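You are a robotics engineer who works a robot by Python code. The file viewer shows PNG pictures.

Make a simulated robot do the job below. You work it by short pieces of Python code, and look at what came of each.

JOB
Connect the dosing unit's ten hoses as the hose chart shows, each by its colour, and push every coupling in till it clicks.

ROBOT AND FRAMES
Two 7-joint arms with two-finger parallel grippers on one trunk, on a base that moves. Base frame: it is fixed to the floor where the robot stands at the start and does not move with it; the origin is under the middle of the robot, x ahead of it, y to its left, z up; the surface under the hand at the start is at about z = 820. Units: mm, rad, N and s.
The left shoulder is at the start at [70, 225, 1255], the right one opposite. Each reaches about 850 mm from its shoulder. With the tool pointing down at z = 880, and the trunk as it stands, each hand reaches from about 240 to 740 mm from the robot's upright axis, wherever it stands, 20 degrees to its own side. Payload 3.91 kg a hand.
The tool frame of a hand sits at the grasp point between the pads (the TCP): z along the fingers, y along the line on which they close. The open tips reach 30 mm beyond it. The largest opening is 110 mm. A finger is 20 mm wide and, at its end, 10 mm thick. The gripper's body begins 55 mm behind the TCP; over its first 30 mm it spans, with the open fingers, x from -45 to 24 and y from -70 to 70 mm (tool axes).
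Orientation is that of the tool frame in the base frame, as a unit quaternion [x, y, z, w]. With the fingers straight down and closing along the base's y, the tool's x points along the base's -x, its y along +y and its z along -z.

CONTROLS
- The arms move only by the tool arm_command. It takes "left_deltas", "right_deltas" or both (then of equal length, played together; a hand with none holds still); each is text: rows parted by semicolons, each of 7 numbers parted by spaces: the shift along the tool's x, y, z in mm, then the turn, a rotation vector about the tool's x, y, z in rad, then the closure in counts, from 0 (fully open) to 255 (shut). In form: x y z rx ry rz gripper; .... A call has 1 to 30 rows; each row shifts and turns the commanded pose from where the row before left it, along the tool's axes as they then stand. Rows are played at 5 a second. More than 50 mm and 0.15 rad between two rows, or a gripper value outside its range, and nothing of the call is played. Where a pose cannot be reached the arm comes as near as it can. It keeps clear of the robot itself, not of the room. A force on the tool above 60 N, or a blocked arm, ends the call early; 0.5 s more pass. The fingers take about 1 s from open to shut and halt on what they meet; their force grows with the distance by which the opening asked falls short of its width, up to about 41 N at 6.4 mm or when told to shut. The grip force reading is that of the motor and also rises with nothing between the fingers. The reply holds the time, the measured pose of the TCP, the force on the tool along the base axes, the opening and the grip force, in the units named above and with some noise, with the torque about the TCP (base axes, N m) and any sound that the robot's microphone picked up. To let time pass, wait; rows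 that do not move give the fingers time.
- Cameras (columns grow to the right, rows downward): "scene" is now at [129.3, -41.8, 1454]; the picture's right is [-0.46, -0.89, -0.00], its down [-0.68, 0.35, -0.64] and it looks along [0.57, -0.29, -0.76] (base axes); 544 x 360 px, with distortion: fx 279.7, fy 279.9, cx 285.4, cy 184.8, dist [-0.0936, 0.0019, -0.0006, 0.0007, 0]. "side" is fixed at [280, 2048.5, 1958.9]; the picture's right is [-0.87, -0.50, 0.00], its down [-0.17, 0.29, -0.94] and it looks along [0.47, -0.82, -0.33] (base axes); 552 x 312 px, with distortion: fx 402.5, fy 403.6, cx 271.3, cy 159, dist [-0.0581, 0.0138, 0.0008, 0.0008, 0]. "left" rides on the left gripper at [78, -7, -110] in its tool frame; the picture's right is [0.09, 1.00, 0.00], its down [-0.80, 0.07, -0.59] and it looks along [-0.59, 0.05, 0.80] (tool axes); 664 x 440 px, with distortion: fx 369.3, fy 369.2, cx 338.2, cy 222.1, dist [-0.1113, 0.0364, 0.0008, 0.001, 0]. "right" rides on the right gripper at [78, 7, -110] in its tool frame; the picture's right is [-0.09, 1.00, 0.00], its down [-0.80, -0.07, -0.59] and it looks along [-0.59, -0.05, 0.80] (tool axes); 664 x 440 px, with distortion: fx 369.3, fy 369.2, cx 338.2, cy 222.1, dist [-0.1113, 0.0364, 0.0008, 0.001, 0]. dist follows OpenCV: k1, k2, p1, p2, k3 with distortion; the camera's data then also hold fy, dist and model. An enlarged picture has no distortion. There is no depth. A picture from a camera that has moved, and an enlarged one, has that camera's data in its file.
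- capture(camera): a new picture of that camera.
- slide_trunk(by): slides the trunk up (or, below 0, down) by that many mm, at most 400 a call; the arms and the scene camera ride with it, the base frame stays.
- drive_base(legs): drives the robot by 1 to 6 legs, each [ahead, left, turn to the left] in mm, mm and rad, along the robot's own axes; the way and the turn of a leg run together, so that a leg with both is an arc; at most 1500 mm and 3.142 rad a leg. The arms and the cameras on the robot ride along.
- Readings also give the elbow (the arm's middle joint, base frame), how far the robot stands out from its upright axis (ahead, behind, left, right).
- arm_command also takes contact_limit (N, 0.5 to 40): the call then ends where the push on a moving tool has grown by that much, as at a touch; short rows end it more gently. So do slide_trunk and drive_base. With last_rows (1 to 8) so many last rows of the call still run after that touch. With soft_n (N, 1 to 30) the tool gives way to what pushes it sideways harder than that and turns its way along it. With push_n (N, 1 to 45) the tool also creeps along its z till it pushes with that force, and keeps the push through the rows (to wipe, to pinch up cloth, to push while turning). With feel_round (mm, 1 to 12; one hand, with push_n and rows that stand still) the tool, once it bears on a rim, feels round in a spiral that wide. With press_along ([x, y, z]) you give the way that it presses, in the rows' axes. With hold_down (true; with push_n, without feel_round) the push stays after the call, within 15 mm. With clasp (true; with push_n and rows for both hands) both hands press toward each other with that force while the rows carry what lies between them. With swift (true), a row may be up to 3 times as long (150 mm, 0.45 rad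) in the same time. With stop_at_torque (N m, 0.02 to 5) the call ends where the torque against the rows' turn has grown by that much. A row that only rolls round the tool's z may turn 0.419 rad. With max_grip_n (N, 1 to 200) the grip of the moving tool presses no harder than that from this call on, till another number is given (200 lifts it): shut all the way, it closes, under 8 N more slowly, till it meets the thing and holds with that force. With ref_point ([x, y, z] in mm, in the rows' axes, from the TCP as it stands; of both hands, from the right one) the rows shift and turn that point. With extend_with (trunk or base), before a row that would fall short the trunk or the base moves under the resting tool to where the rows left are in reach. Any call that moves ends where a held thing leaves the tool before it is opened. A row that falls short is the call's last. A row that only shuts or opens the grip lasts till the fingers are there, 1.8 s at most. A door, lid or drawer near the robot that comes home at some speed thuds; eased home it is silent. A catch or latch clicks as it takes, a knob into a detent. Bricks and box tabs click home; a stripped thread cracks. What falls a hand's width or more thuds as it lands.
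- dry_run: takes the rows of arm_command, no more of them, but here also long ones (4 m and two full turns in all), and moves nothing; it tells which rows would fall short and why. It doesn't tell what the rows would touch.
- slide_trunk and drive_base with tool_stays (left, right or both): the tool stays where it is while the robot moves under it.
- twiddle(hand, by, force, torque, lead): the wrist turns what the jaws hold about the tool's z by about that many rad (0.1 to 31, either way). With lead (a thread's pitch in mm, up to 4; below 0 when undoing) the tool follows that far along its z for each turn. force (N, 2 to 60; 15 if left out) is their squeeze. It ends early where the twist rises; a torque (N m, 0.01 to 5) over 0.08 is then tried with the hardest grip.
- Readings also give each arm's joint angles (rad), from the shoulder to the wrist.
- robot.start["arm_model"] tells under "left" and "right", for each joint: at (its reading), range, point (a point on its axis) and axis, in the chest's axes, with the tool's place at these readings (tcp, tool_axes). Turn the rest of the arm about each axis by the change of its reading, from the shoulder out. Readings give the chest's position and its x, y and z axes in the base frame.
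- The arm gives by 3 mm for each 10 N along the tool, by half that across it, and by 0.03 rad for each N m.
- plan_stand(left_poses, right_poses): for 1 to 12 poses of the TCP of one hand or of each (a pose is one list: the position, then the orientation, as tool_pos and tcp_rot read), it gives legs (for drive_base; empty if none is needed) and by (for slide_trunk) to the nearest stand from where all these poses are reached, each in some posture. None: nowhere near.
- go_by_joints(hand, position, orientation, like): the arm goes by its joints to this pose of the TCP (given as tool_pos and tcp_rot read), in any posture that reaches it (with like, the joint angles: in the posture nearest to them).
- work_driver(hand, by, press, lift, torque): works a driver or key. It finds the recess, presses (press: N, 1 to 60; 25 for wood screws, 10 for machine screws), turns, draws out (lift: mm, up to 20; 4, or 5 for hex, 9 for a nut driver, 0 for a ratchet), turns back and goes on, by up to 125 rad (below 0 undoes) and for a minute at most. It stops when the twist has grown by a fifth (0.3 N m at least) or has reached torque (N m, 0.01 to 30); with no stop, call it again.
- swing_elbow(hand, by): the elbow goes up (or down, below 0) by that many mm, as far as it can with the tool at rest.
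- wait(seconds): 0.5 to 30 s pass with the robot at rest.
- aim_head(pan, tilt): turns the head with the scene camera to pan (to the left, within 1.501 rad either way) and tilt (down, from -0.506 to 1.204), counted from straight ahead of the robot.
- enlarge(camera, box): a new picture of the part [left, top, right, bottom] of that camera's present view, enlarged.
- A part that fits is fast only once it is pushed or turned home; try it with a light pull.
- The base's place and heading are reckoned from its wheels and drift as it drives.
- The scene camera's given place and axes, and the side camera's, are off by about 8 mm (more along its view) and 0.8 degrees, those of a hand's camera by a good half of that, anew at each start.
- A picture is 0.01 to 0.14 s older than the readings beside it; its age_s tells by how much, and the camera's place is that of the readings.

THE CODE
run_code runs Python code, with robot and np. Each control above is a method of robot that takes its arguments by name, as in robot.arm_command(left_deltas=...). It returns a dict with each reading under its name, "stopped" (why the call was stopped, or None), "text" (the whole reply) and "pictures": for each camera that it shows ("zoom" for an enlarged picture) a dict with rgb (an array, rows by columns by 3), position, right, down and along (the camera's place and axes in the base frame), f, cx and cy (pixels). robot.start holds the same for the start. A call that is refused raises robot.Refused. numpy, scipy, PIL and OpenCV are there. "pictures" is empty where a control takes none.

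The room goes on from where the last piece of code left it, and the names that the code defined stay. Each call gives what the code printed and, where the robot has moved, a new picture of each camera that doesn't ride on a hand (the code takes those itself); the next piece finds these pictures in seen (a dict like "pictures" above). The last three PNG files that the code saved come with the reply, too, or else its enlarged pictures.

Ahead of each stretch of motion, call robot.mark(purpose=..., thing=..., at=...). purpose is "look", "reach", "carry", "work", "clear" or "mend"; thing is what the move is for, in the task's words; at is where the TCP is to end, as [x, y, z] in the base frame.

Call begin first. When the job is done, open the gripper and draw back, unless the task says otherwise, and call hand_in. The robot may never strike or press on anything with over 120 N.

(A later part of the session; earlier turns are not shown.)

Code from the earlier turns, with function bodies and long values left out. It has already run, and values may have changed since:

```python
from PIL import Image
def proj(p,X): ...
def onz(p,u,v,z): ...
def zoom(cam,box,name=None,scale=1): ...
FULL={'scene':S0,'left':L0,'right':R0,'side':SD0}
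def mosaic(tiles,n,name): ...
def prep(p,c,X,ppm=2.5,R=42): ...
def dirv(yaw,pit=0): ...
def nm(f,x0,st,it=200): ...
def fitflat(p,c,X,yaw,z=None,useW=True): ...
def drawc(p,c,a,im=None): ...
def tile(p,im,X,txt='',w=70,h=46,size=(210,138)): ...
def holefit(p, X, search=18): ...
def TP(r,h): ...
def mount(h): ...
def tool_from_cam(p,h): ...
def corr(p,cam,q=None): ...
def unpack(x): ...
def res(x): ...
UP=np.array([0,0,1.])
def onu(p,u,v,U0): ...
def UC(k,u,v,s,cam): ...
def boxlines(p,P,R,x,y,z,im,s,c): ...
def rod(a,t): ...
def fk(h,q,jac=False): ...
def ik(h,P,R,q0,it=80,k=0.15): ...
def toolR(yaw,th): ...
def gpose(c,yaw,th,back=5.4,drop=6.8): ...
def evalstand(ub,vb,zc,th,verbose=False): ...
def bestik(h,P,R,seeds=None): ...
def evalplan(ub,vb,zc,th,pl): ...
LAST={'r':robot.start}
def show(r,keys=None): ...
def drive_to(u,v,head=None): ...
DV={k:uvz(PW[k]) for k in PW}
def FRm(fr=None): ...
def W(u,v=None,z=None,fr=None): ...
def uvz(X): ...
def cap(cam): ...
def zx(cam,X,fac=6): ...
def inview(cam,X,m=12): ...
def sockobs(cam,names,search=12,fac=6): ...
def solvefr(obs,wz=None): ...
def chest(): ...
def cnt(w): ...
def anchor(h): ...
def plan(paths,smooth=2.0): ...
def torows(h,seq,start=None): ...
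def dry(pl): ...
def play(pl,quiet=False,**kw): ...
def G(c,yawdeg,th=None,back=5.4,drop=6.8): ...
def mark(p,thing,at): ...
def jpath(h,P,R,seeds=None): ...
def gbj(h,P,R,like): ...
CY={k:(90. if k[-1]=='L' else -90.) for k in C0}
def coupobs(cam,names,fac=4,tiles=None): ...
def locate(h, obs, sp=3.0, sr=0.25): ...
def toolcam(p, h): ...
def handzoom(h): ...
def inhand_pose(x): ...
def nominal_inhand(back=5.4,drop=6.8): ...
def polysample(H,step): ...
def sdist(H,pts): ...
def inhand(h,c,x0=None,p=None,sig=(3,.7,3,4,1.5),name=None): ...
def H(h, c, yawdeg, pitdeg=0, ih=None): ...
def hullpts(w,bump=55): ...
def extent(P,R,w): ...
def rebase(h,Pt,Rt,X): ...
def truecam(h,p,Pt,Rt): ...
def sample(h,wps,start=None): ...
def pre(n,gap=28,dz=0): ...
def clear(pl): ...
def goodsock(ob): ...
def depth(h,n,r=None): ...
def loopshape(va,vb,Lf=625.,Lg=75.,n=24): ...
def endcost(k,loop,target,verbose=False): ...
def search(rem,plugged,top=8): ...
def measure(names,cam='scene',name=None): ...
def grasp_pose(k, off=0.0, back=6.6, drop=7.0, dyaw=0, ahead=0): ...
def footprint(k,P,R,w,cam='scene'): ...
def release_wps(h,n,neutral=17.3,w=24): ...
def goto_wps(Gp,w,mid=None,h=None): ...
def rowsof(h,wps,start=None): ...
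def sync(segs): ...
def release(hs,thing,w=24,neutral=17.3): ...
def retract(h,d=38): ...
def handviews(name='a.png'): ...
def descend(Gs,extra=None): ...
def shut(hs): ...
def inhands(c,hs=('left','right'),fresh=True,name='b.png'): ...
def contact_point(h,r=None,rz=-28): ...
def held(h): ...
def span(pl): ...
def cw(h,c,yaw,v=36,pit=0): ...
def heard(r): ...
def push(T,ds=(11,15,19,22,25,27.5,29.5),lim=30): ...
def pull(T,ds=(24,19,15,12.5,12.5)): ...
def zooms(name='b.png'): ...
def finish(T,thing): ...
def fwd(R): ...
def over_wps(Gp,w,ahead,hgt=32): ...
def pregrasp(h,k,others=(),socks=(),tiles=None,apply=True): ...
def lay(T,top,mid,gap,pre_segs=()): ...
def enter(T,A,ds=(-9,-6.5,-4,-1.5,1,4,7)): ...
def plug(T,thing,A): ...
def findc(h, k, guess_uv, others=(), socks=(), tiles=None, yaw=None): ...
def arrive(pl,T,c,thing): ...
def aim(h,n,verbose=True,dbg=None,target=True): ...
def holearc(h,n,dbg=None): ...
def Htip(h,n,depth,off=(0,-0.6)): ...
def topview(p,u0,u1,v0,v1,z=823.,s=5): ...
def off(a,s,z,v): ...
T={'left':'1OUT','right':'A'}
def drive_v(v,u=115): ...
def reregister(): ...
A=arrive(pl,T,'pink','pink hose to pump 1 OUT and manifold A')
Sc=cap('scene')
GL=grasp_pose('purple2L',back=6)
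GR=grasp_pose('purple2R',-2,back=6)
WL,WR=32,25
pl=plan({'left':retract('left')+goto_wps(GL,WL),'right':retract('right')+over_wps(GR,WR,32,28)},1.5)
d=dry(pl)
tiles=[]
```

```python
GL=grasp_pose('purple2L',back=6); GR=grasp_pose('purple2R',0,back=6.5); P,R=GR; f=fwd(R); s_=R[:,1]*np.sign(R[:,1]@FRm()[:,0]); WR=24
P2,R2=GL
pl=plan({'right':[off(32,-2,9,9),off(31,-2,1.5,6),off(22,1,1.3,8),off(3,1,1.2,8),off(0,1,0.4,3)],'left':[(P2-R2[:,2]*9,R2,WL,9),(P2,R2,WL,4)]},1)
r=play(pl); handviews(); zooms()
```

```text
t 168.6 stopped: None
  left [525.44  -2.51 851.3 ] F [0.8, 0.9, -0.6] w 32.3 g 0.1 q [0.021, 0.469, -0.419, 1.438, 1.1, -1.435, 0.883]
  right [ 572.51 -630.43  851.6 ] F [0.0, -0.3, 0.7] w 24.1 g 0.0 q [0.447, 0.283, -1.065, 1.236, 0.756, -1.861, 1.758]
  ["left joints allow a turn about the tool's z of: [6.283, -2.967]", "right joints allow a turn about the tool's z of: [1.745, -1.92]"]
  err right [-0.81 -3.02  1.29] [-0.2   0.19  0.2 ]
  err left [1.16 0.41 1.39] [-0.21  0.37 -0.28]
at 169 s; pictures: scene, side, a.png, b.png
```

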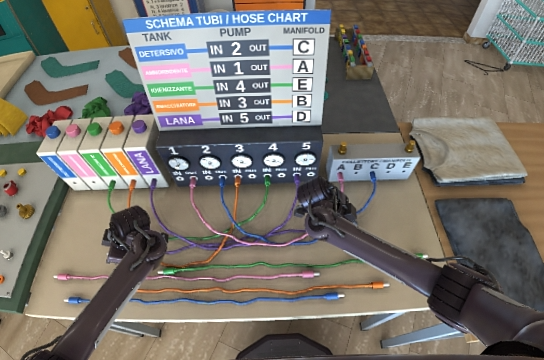

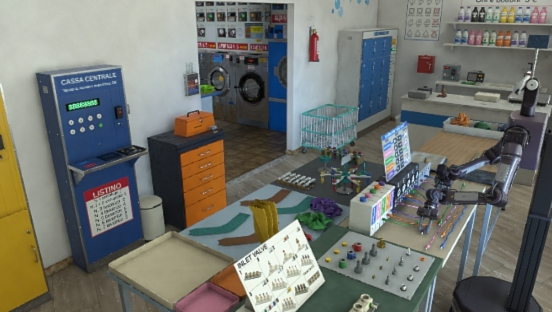

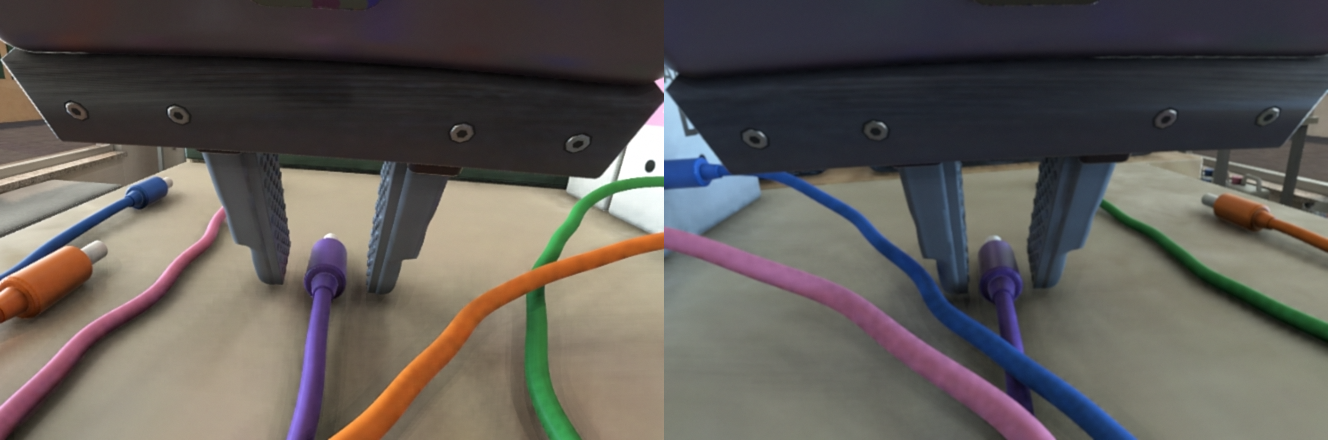

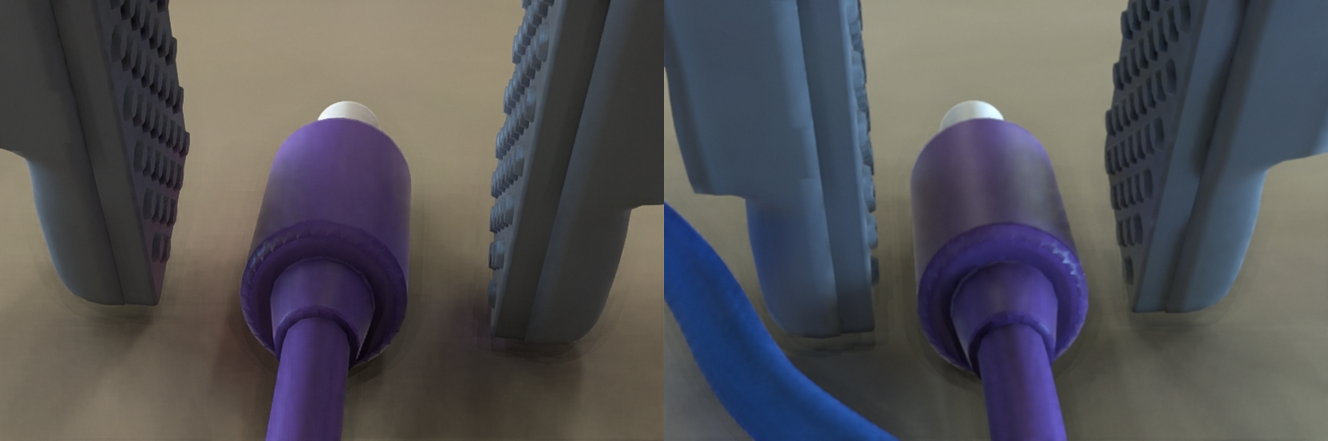

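```python
shut(['left','right']); inhands('purple'); hl,hr=held('left'),held('right'); print(hl,hr)
segs=[{'left':[cw('left',[515,hl[1]+1,882],88,22)],'right':[cw('right',[555,hr[1]+0,882],-88,22)]},
 {'left':[cw('left',[470,hl[1]-2,935],78,32)],'right':[cw('right',[505,hr[1]-1,935],-74,32)]},
 {'left':[cw('left',[428,hl[1]-18,965],64,32)],'right':[cw('right',[465,hr[1]-8,960],-56,32)]}]
pl=plan(sync(segs)); span(pl); d=dry(pl); print(d)
if 'every' in d[1] and min(LAST['r'][h+'_width'] for h in('left','right'))>13:
    mark('carry','purple hose to pump 5 OUT and manifold D',pl['left'][-1][0]); r=play(pl)
    cap('scene'); zoom('scene',[50,130,420,360],'a.png',2); cap('side'); zoom('side',[345,140,500,255],'c.png',2)
```

```text
shut {'left': (14.3, 40.6, [0.3, -0.6, 0.2]), 'right': (14.0, 41.2, [1.1, -1.1, 0.5])} 169.6
left in hand: ahead of corner 7.2, above corner 6.4, side 0.03, pitch -0.4 yaw 0.1 | edges 66+16 rms 0.35
right in hand: ahead of corner 7.2, above corner 6.8, side -0.27, pitch -0.2 yaw 0.3 | edges 61+16 rms 0.38
[524.16  13.27 826.03] [ 571.11 -643.46  826.81]
span [615, 615, 615, 615, 614, 614, 613, 611, 610, 610]
(10, 'every row is in reach')
t 172.6 stopped: None
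  left [421.45 -19.97 991.1 ] F [0.6, 0.1, -0.2] w 14.3 g 41.4 q [-0.613, 0.841, -0.204, 2.285, 1.227, -1.484, 0.583]
  right [ 454.28 -641.28  985.5 ] F [0.2, 0.1, -0.4] w 13.9 g 41.1 q [0.417, 0.902, -1.332, 2.264, 0.424, -1.904, 1.813]
  ["left joints allow a turn about the tool's z of: [5.411, -2.618]", "right joints allow a turn about the tool's z of: [1.396, -1.396]"]
  err left [ 0.45 -0.83  2.1 ] [0.11 0.27 0.11]
  err right [-1.93 -3.34  1.94] [-0.12  0.13 -0.16]
at 173 s; pictures: scene, side, b.png, a.png, c.png
```

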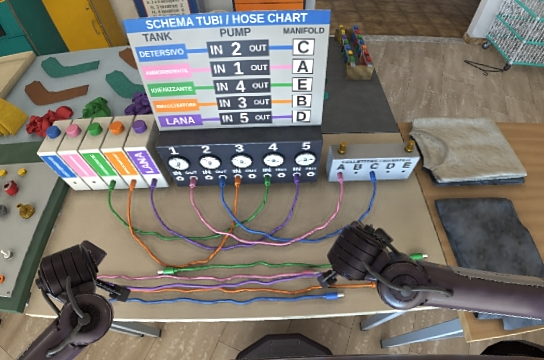

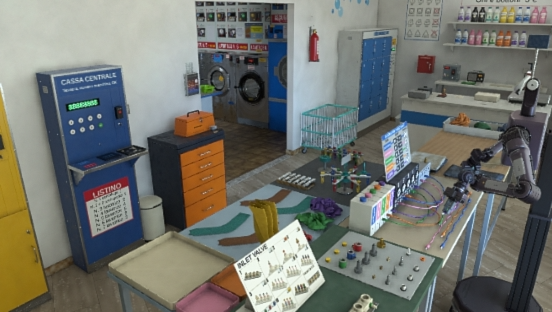

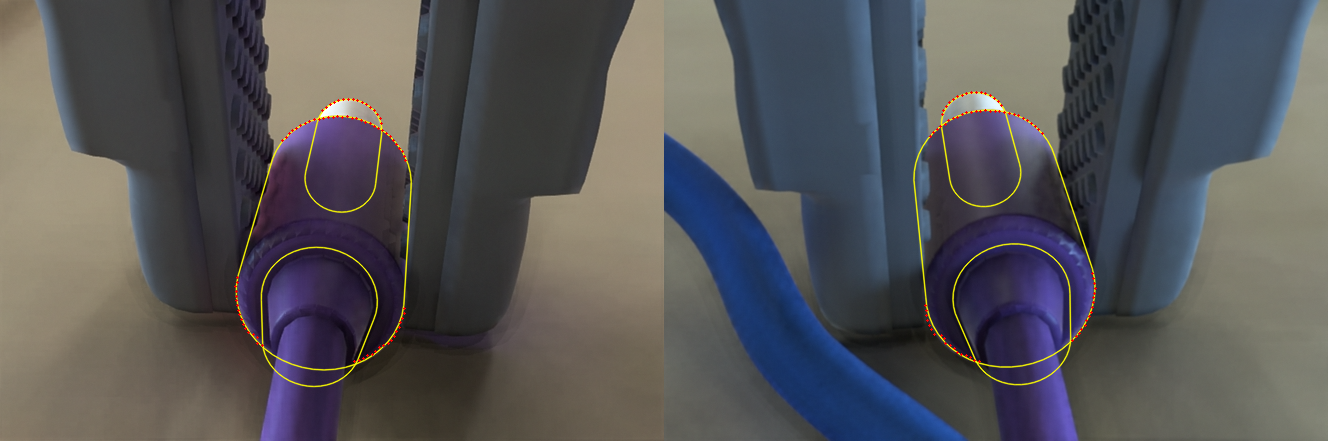

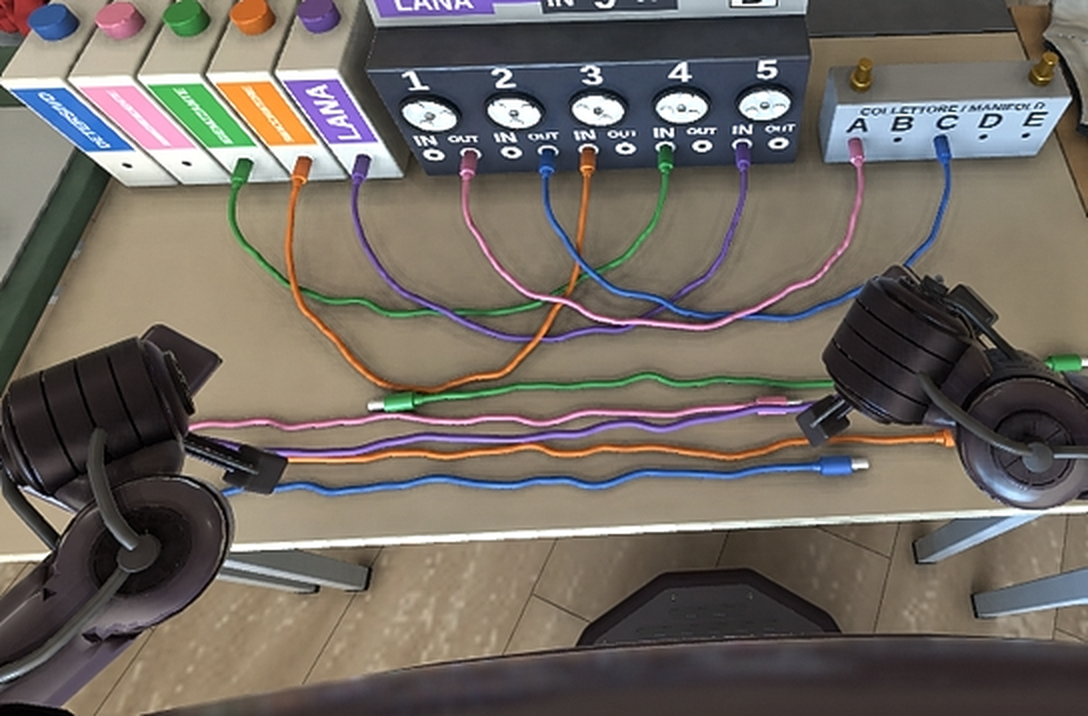

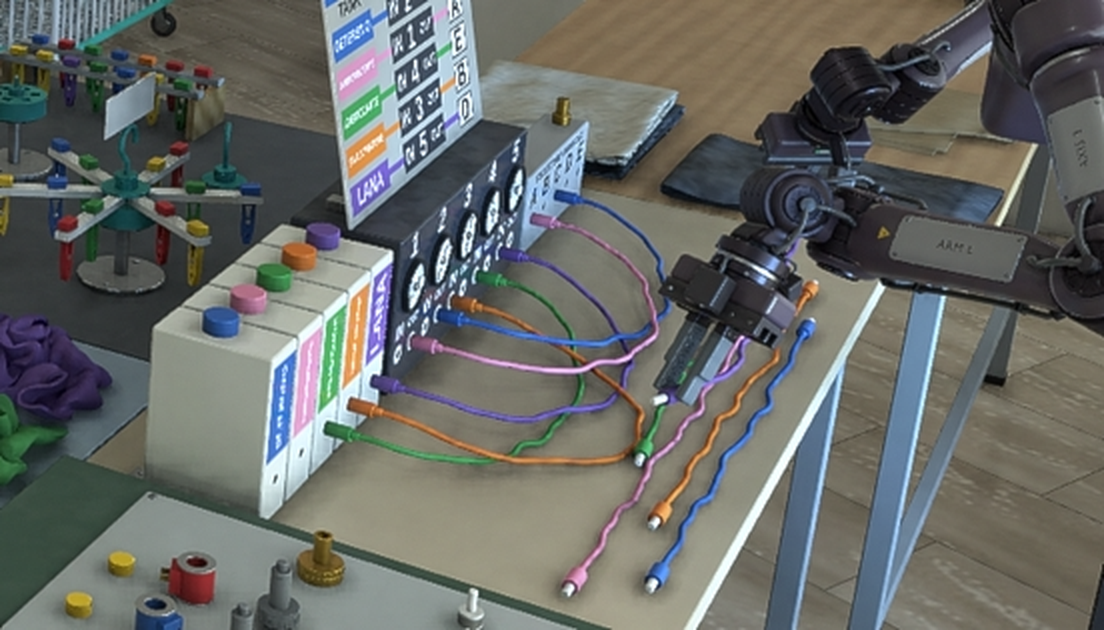

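```python
T={'left':'5OUT','right':'D'}; GAP=10
def arch(T,pts,gap,pre_segs=(),smooth=2.5):
    vL,vR=DV[T['left']][1],DV[T['right']][1]; segs=list(pre_segs)
    for u,z,dl,dr,yaw,pit,v in pts: segs.append({'left':[cw('left',[u,vL+dl,z],yaw,v,pit)],'right':[cw('right',[u,vR-dr,z],-yaw,v,pit)]})
    segs.append({h:[cw(h,pre(n,gap),0,20)] for h,n in T.items()})
    return plan(sync(segs),smooth)
for pit in(20,10):
    pl=arch(T,[(485,1035,360,-85,35,pit*.7,40),(545,1085,30,-8,3,pit,42),(615,1035,0,0,0,pit*.6,34),(676,945,0,0,0,0,30)],GAP); clear(pl); span(pl); d=dry(pl); print(d)
    if 'every' in d[1]: break
```

```text
left max u [450, 457, 468, 479, 490, 489, 497, 0, 0, 0, 0, 0, 0, 0, 0, 0, 627, 645, 662, 677, 687, 695, 701, 706, 710, 711] min z 857
right max u [485, 488, 491, 495, 498, 492, 497, 0, 0, 0, 0, 0, 0, 0, 0, 0, 627, 645, 662, 677, 687, 695, 701, 706, 710, 711] min z 857
span [604, 589, 565, 540, 514, 488, 460, 431, 402, 372, 343, 314, 285, 263, 250, 243, 239, 238, 238, 238, 238, 238, 238, 238, 238, 238]
(26, 'right hand would fall short: row 10, 11, 12, 13, 14, 15, 16 (row 10: joint 4, 5, 7 at its end (1 is at the shoulder); short by 5.0 mm and 0.052 rad; another posture of the arm reaches the last pose; with extend_with the robot looks for a place from which the rows are in reach)')
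left max u [450, 457, 468, 480, 491, 488, 496, 0, 0, 0, 0, 0, 0, 0, 0, 0, 627, 645, 661, 676, 687, 694, 701, 706, 710, 711] min z 857
right max u [485, 488, 491, 495, 499, 491, 496, 0, 0, 0, 0, 0, 0, 0, 0, 0, 627, 645, 661, 676, 687, 694, 701, 706, 710, 711] min z 857
span [604, 589, 565, 539, 513, 487, 459, 430, 401, 372, 343, 314, 286, 264, 250, 243, 239, 238, 238, 238, 238, 238, 238, 238, 238, 238]
(26, 'right hand would fall short: row 11 (row 11: joint 4, 5 at its end (1 is at the shoulder); short by 14.0 mm and 0.07 rad; another posture of the arm reaches the last pose; with extend_with the robot looks for a place from which the rows are in reach)')
at 173 s; pictures: scene, side
```

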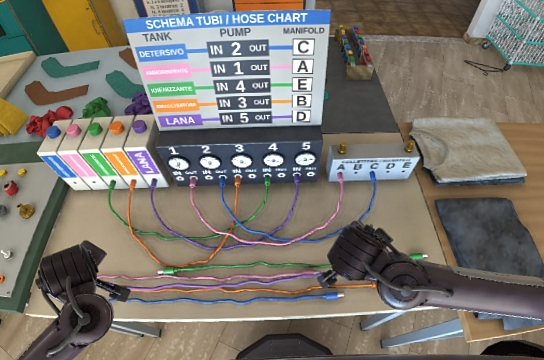

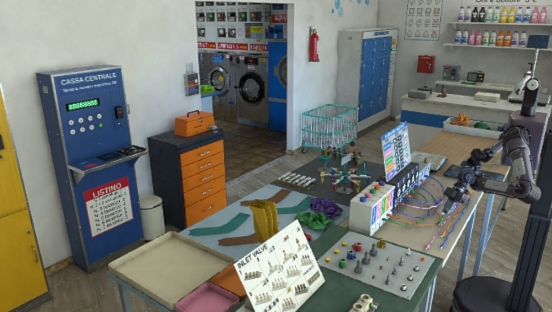

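```python
for pit,u1,z1,u0 in((0,545,1080,500),(5,555,1078,505),(0,558,1075,510),(10,570,1075,515)):
    pl=arch(T,[(u0,1030,360,-85,35,pit*.7,40),(u1,z1,30,-8,3,pit,42),(618,1030,0,0,0,pit*.6,34),(676,945,0,0,0,0,30)],GAP); d=dry(pl); print(pit,u1,z1,d)
    if 'every' in d[1]: break
```

```text
0 545 1080 (26, "right hand would fall short: row 18, 19, 20, 21, 22, 23, 24, 25, 26 (row 18: the arm would meet the robot's body; short by 19.0 mm and 0.0 rad; another posture of the arm reaches the last pose; with extend_with the robot looks for a place from which the rows are in reach)")
5 555 1078 (26, "right hand would fall short: row 17, 18, 19, 20, 21, 22, 23, 24, 25, 26 (row 17: the arm would meet the robot's body; short by 30.0 mm and 0.017 rad; another posture of the arm reaches the last pose; with extend_with the robot looks for a place from which the rows are in reach)")
0 558 1075 (26, "right hand would fall short: row 18, 19, 20, 21, 22, 23, 24, 25, 26 (row 18: the arm would meet the robot's body; short by 28.0 mm and 0.0 rad; another posture of the arm reaches the last pose; with extend_with the robot looks for a place from which the rows are in reach)")
10 570 1075 (26, 'every row is in reach')
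at 173 s; pictures: scene, side
```

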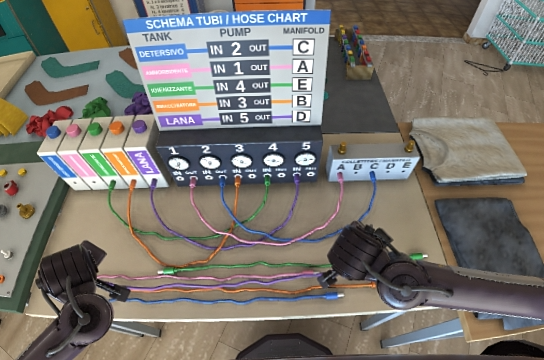

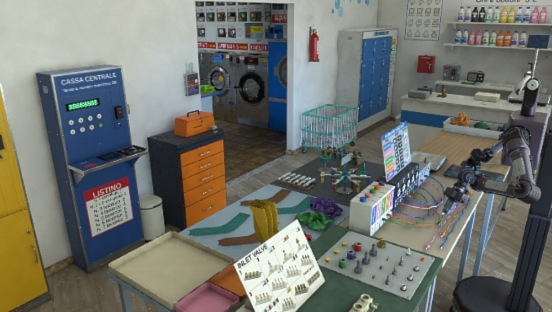

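```python
A=arrive(pl,T,'purple','purple hose to pump 5 OUT and manifold D')
```

```text
t 181.1 stopped: None
  left [ 685.44 -536.45  889.4 ] F [-1.0, 0.2, -0.4] w 14.3 g 41.4 q [0.674, -0.054, -1.192, 1.033, -0.105, -1.098, 1.279]
  right [ 685.11 -776.65  887.  ] F [0.1, -0.7, -0.7] w 14.6 g 41.0 q [0.089, 0.559, -0.122, 1.47, -0.567, -0.744, 0.826]
  ["left joints allow a turn about the tool's z of: [3.84, -1.047]", "right joints allow a turn about the tool's z of: [2.269, -5.236]"]
  err left [-1.14 -0.58  2.01] [-0.16  0.24 -0.23]
  err right [-1.37 -3.2   0.05] [ 0.28  0.06 -0.1 ]
left in hand: ahead of corner 7.5, above corner 6.0, side 0.07, pitch -0.7 yaw 0.3 | edges 68+16 rms 0.27
right in hand: ahead of corner 7.8, above corner 5.6, side -0.27, pitch -2.8 yaw -0.7 | edges 68+19 rms 0.21
left [('3OUT', 67), ('4OUT', 67), ('B', 65), ('5OUT', 220)] arc [220.     0.97   0.  ] res 0.39 
  tip-hole [-11.36  -0.27   0.89] axis yaw -0.0 pitch 0.1 true-cmd [-1.62 -0.19  1.36] true-reported [ 1.88  0.27 -1.25]
right [('B', 62), ('E', 65)] arc [141.61   0.79   0.  ] res 0.13 
  tip-hole [-11.1   -2.47  -0.56] axis yaw -0.7 pitch 2.7 true-cmd [-1.71 -2.23 -0.76] true-reported [-1.07  0.06  0.1 ]
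at 181 s; pictures: scene, side, b.png, a.png, c.png
```

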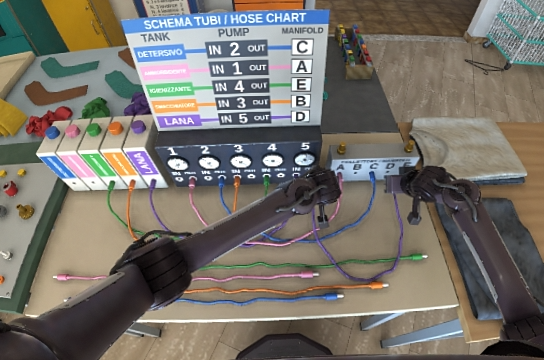

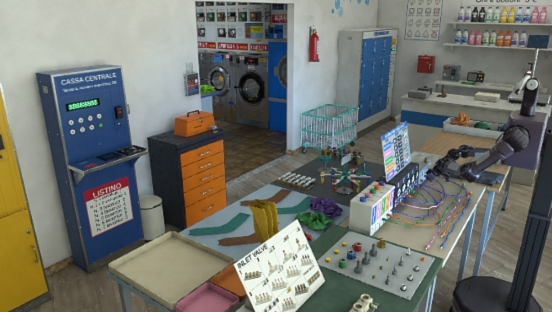

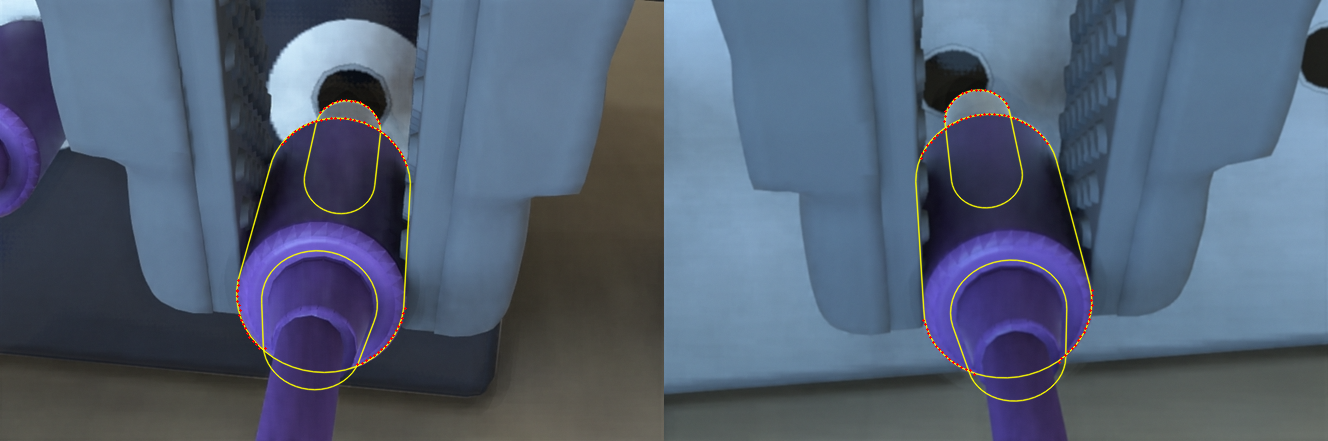

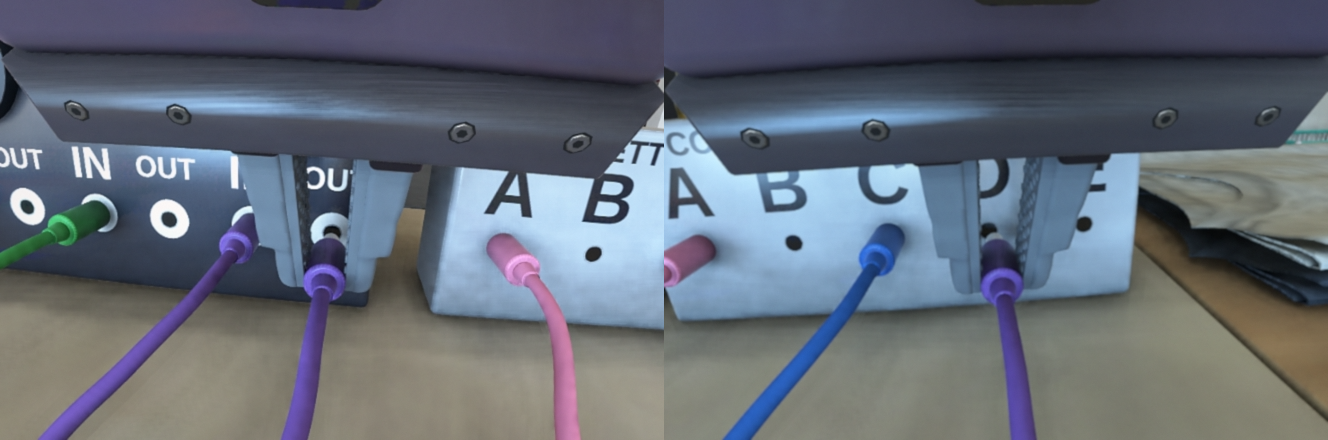

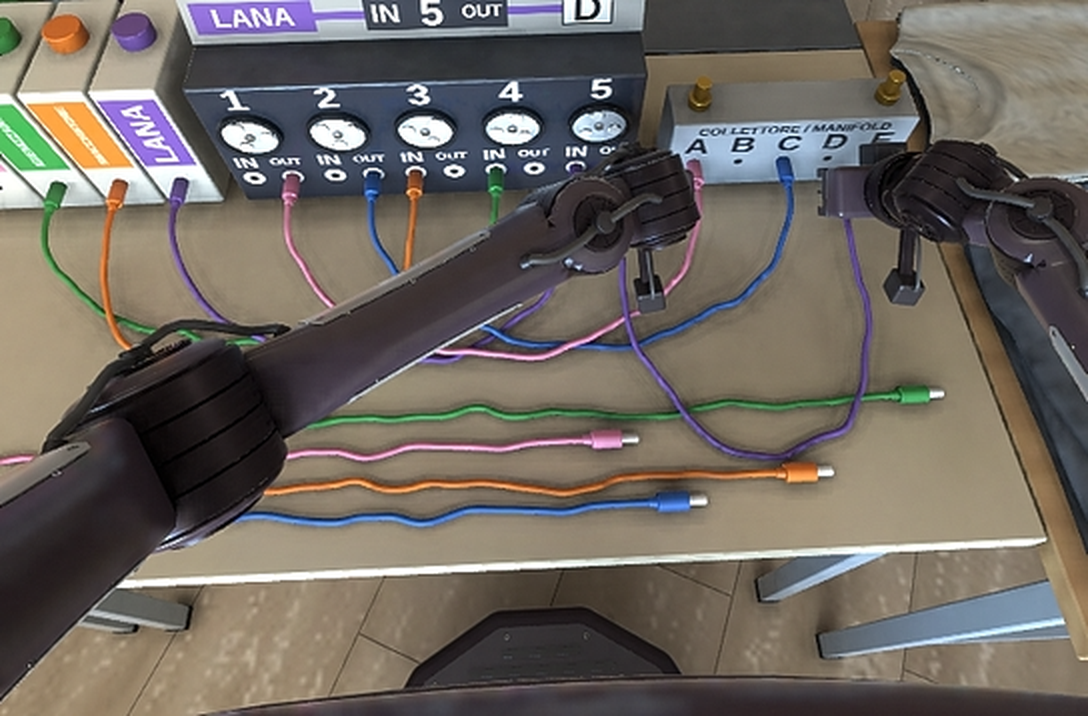

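```python
d=dry({h:[(*Htip(h,n,dd),0) for dd in(0,15,30)] for h,n in T.items()}); print(d)
if 'every' in d[1]:
    print(plug(T,'purple hose',A))
    cap('scene'); zoom('scene',[110,230,230,309],'c.png',2); zoom('scene',[300,210,450,309],'a.png',2)
```

```text
(3, 'every row is in reach')
enter None {'left': (array([ 6.3, -0.5, -1.4]), [-1.7, 1.2, 0.6]), 'right': (array([ 6. , -1.8, -0.3]), [-2.1, -1.2, -1.8])}
push None ['heard: snap, snap'] {'left': (array([18.4, -2.1, -0.4]), [-21.6, 5.7, 0.2]), 'right': (array([17.9, -1.6, -0.5]), [-17.5, 0.0, -1.6])}
seen depth {'left': array([17.2, -0. , -0.4]), 'right': array([18.5, -0.3, -1.2])}
pull None [] {'left': (array([18.7, -1.1,  0.7]), array([ 7.8, -3.2, -2.1])), 'right': (array([18.1, -0.5, -0.6]), array([ 6.3, -3.1, -2.1]))}
released {'left': (23.8, [0.0, -0.8, -0.2]), 'right': (24.5, [0.4, 0.6, 0.0])} None
True
at 187 s; pictures: scene, side, b.png, c.png, a.png
```

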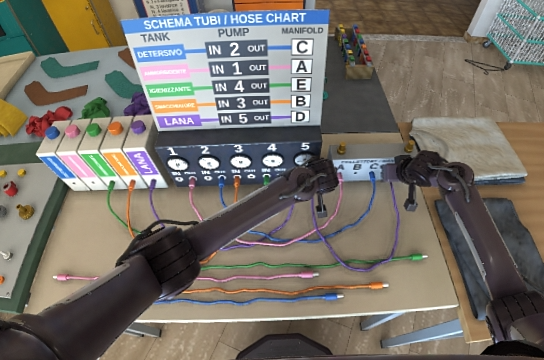

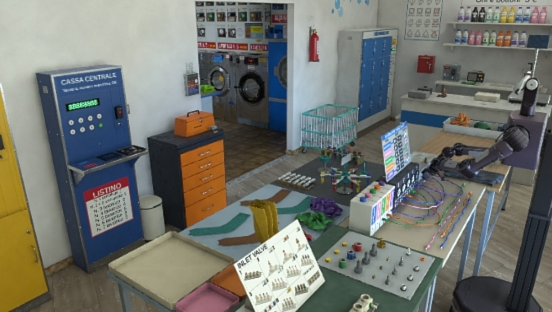

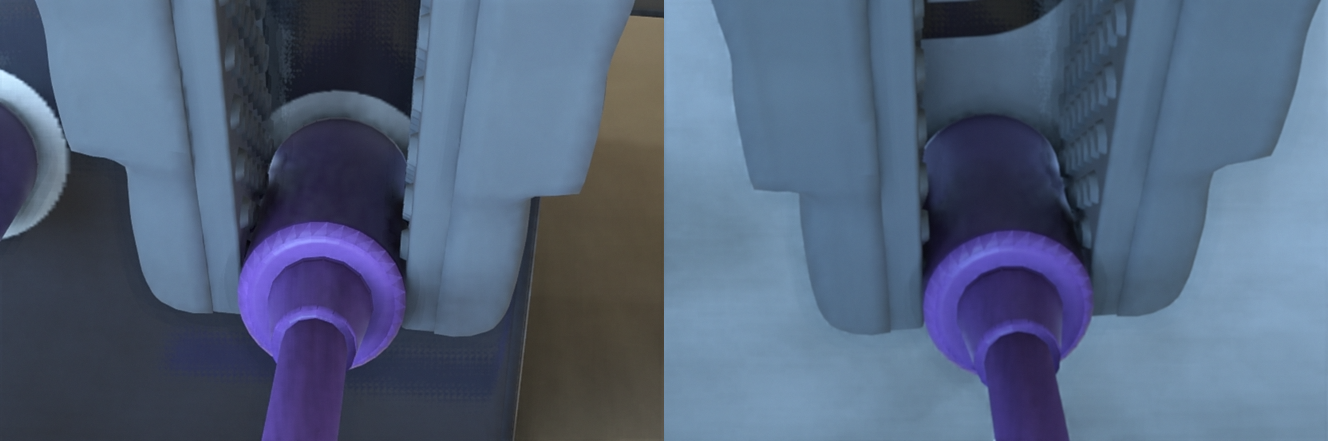

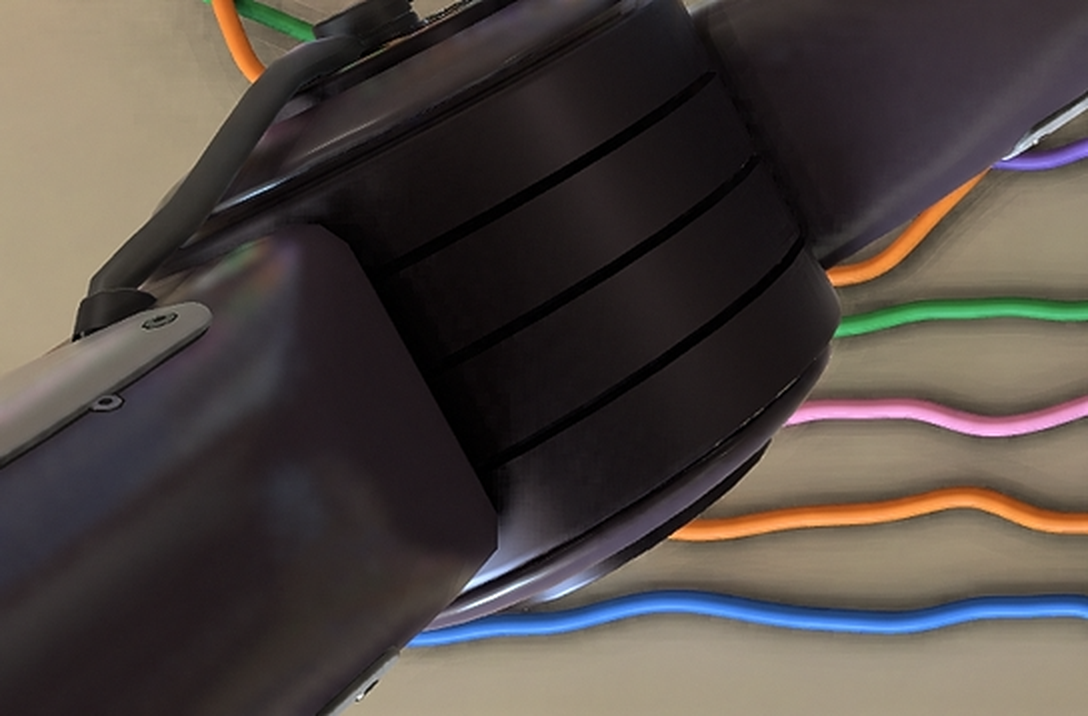

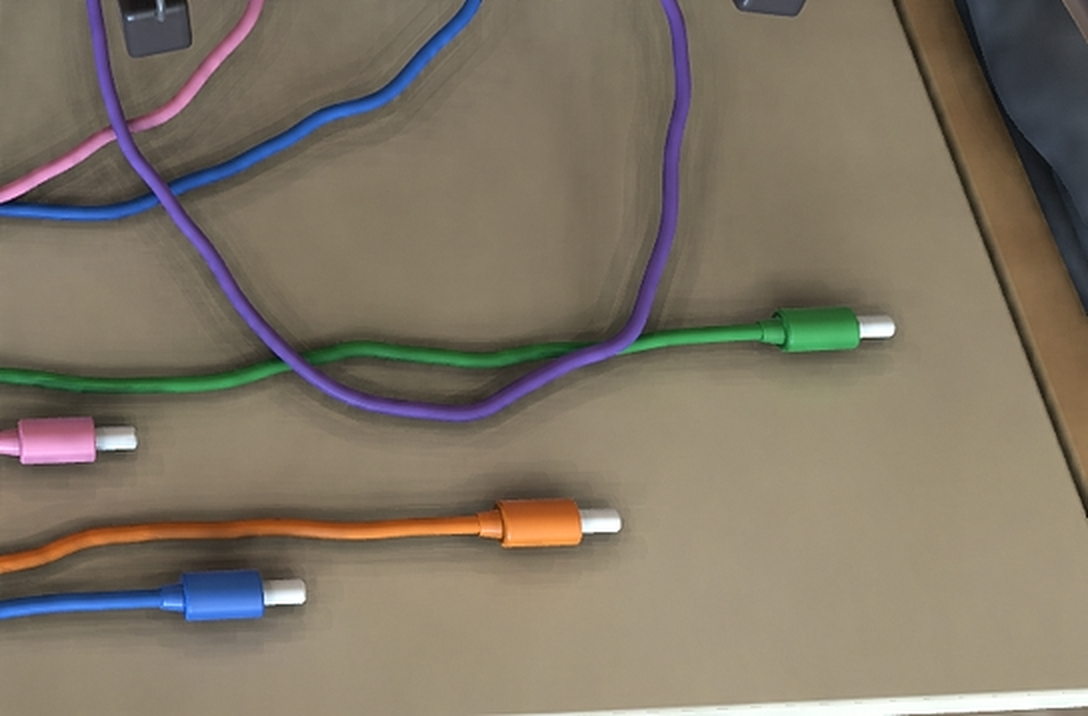

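```python
measure(['green2R','orange2R','pink2R'])
GL=grasp_pose('green2L',0,back=6.3); GR=grasp_pose('green2R',back=6); WL,WR=8,32
pl=plan({'left':retract('left')+over_wps(GL,WL,44,28),'right':retract('right')+goto_wps(GR,WR)},1.5)
clear(pl); d=dry(pl); print(d); print(min(uvz(P+R@[10,0,30])[2] for P,R,w in pl['left'][3:-4]))
if 'every' in d[1]:
    mark('reach','second green hose couplings',GL[0]); r=play(pl); handviews()
    tiles=[]; B_=pregrasp('right','green2R',[],['E'],tiles)
    Pt,Rt=findc('left','green2L',proj(corr(FULL['left'],'left'),W(DV['green2L'])),['orange2L','blue2L','pink2L'],['Tblue','Tpink'],tiles); mosaic(tiles,3,'b.png')
    pz=truecam('left',corr(robot.enlarge(camera='left',box=[170,0,500,219])['pictures']['zoom'],'left'),Pt,Rt); Image.fromarray(topview(pz,420,540,-200,-40)).save('c.png')
```

```text
green2R [ 485.4  -803.38  826.62] moved [-0.03  0.27] -89.9 2869
orange2R [ 418.02 -678.81  826.62] moved [0.07 0.08] -90.8 3250
pink2R [ 455.16 -505.5   826.62] moved [-0.01  0.06] -90.4 3379
left max u [735, 726, 714, 700, 684, 669, 652, 641, 629, 616, 603, 588, 573, 557, 541, 536, 535, 535, 535] min z 848
right max u [736, 727, 715, 702, 688, 673, 658, 646, 634, 622, 608, 594, 580, 564, 548, 541, 541, 541, 541] min z 843
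(19, 'every row is in reach')
885.7712868620306
t 192.0 stopped: None
  left [ 470.45 -117.22  876.8 ] F [0.6, -0.2, -0.5] w 7.5 g 0.2 q [0.047, 0.721, -0.813, 1.794, 0.6, -1.82, 1.848]
  right [ 483.92 -773.26  874.8 ] F [0.3, 1.2, 0.3] w 31.4 g 0.1 q [-0.038, 0.714, -0.661, 1.796, 0.401, -1.73, 1.866]
  ["left joints allow a turn about the tool's z of: [1.745, -1.571]", "right joints allow a turn about the tool's z of: [1.745, -1.92]"]
  err left [-0.91 -1.74 -1.11] [ 0.05 -0.09  0.02]
  err right [-1.42 -0.96  1.94] [-0.36  0.39 -0.23]
right green2R true-cmd [-0.13  0.76  0.89] true-reported [-0.49  0.41 -0.64] rot [ 0.01  0.   -0.  ] res 0.1 coupling-expected [ 0.03 -0.11] yaw -89.8 [('green2R', 2705)] []
left green2L [ 473.71 -144.41  826.6 ] 95.4 2769 true-cmd [-1.5  -1.42 -1.03] true-reported [ 0.09 -0.19 -1.22] res 0.1 ['Tblue']
at 192 s; pictures: scene, side, a.png, b.png, c.png
```

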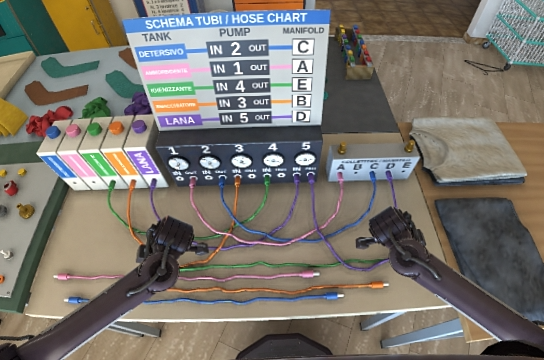

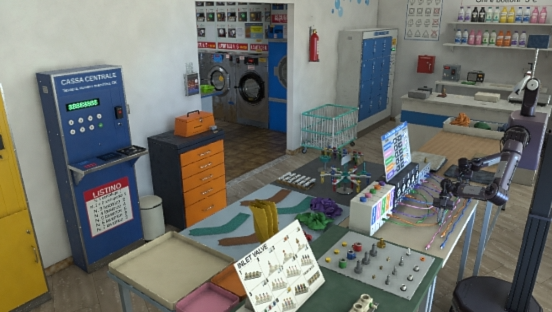

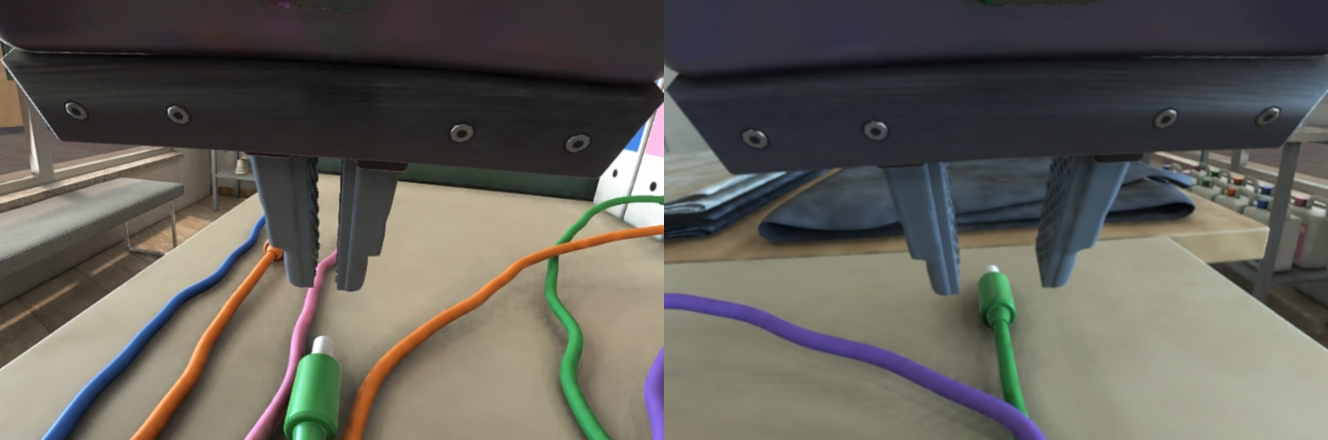

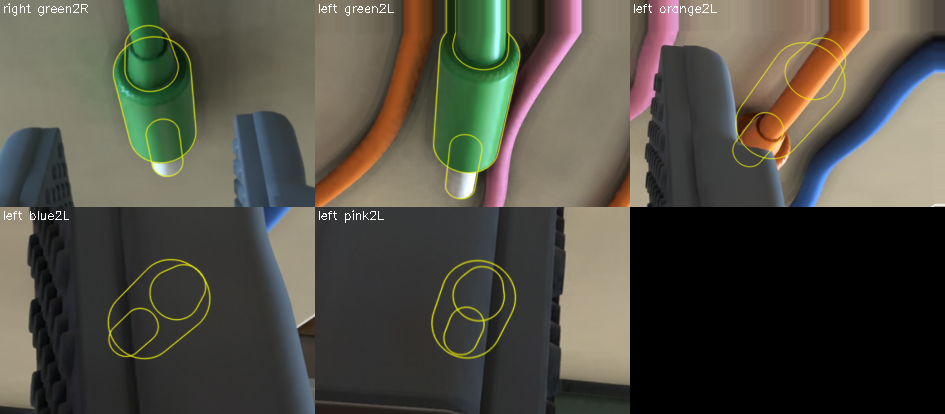

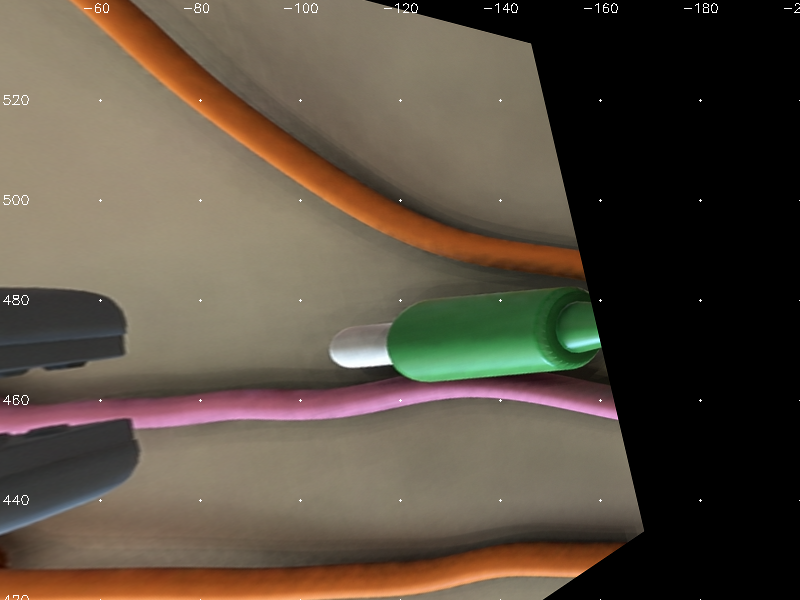

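```python
GL=grasp_pose('green2L',0,back=6.5); GR=grasp_pose('green2R',back=6); P,R=GL; f=fwd(R); s_=R[:,1]*np.sign(R[:,1]@FRm()[:,0])
def offw(a,s,z,w,v): return (P+f*a+s_*s+UP*z,R,w,v)
P2,R2=GR
seg1=plan({'left':[offw(52,12,10,7.5,10),offw(53,12.5,1.3,7.5,5)],'right':[(P2-R2[:,2]*9,R2,WR,9),(P2,R2,WR,4)]},1)
print([uvz(p+R@[10,0,30]).round(0).tolist() for p,_,_ in seg1['left']])
r=play(seg1,quiet=True); print(r['left_contact_force'],r['right_contact_force'])
if np.linalg.norm(r['left_contact_force'])<4:
    pl=plan({'left':[offw(53,4,1.3,26,-2),offw(52,-2.5,1.3,26,-2),offw(35,-1,1.2,26,8),offw(3,0,1.1,26,9),offw(0,0,0.3,26,3)]},1)
    r=play(pl)
handviews(); zooms()
```

```text
[[471.0, -106.0, 844.0], [475.0, -103.0, 838.0], [480.0, -99.0, 832.0], [481.0, -98.0, 827.0], [482.0, -97.0, 823.0], [482.0, -97.0, 821.0]]
[-0.2, 1.0, -0.5] [-0.5, 0.1, 0.1]
t 196.2 stopped: None
  left [ 476.76 -159.08  851.5 ] F [0.3, 1.8, 2.5] w 25.6 g 0.5 q [0.141, 0.62, -0.942, 1.677, 0.581, -1.819, 1.939]
  right [ 484.9  -789.76  850.5 ] F [-0.9, 0.7, -0.5] w 31.4 g 0.1 q [-0.066, 0.686, -0.62, 1.716, 0.403, -1.644, 1.833]
  ["left joints allow a turn about the tool's z of: [1.92, -1.571]"]
  err left [1.59 0.79 1.29] [ 0.23 -0.07  0.23]
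at 196 s; pictures: scene, side, a.png, b.png
```

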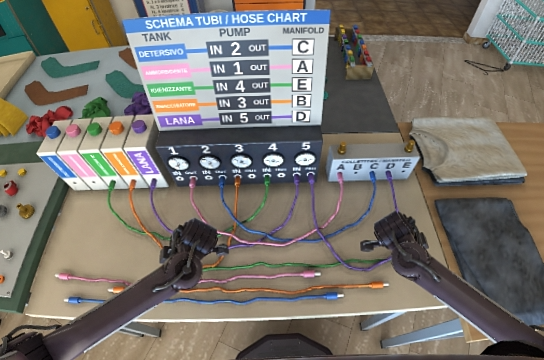

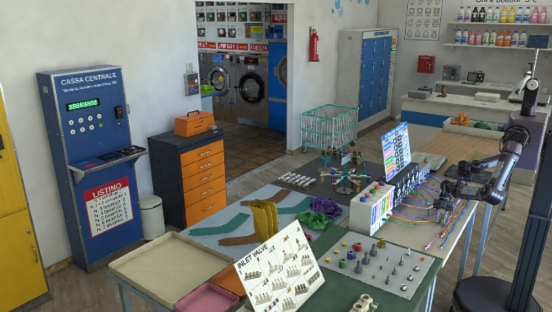

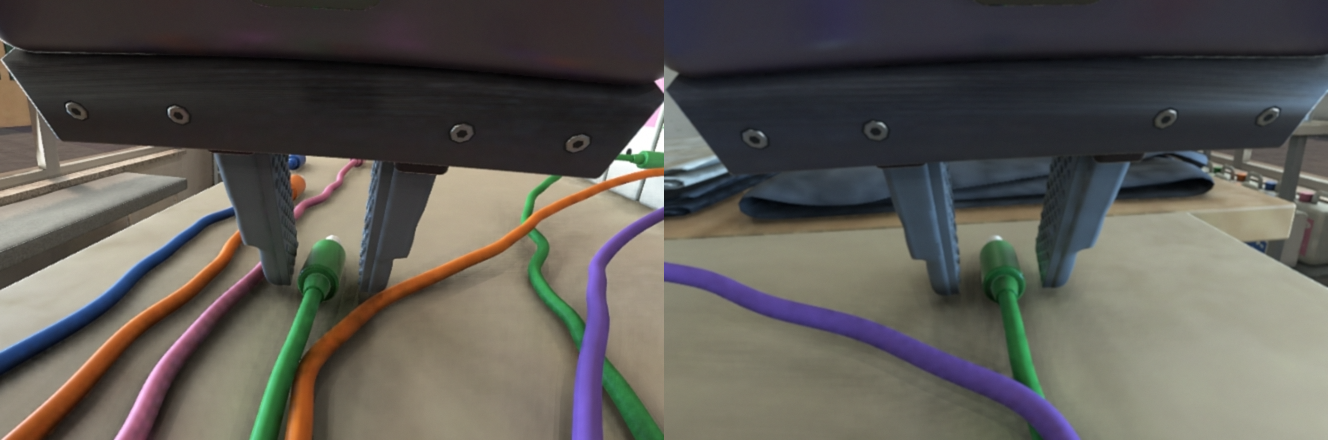

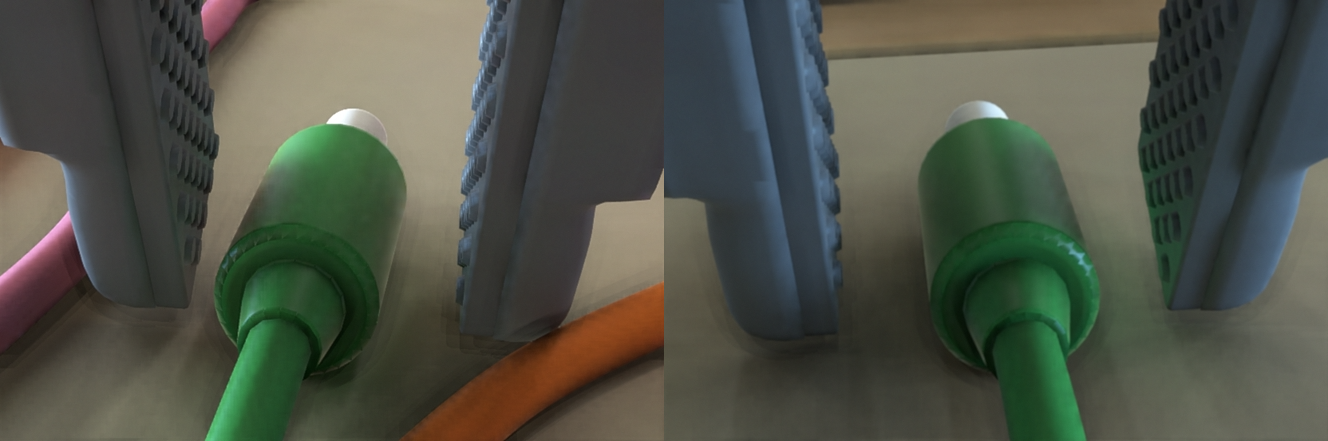

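```python
shut(['left','right']); inhands('green'); hl,hr=held('left'),held('right'); print(hl,hr)
segs=[{'left':[cw('left',[470,hl[1]-1,884],88,22)],'right':[cw('right',[474,hr[1]+1,884],-88,22)]},
 {'left':[cw('left',[460,hl[1]-14,960],66,32)],'right':[cw('right',[425,hr[1]-4,955],-66,32)]}]
pl=plan(sync(segs)); span(pl); d=dry(pl); print(d)
T={'left':'4OUT','right':'E'}; GAP=14
pl2=arch(T,[(520,1025,130,-10,30,7,40),(595,1040,15,0,3,10,42),(670,950,0,0,0,0,30)],GAP,segs); clear(pl2); span(pl2); d2=dry(pl2); print(d2)
```

```text
shut {'left': (14.2, 40.9, [-0.1, 0.8, 0.1]), 'right': (14.2, 41.0, [0.3, -0.1, -0.3])} 197.0
left in hand: ahead of corner 10.7, above corner 4.9, side 0.19, pitch -0.7 yaw -0.1 | edges 64+15 rms 0.47
right in hand: ahead of corner 8.1, above corner 5.1, side -0.35, pitch 0.3 yaw 0.5 | edges 62+16 rms 0.36
[ 473.11 -140.26  824.81] [ 485.09 -805.57  824.73]
span [621, 621, 620, 619, 618, 617, 616, 616]
(8, 'every row is in reach')
left max u [537, 534, 528, 523, 519, 512, 494, 488, 499, 510, 520, 532, 547, 551, 568, 586, 619, 637, 655, 670, 681, 687, 693, 699, 703, 704] min z 824
right max u [540, 537, 533, 525, 511, 493, 474, 461, 478, 496, 514, 531, 549, 554, 571, 589, 621, 640, 658, 673, 683, 690, 696, 701, 705, 706] min z 824
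span [621, 621, 620, 619, 618, 617, 609, 591, 565, 537, 509, 482, 457, 434, 412, 395, 386, 383, 380, 377, 376, 376, 376, 376, 376, 376]
(26, 'every row is in reach')
at 197 s; pictures: scene, side, b.png
```

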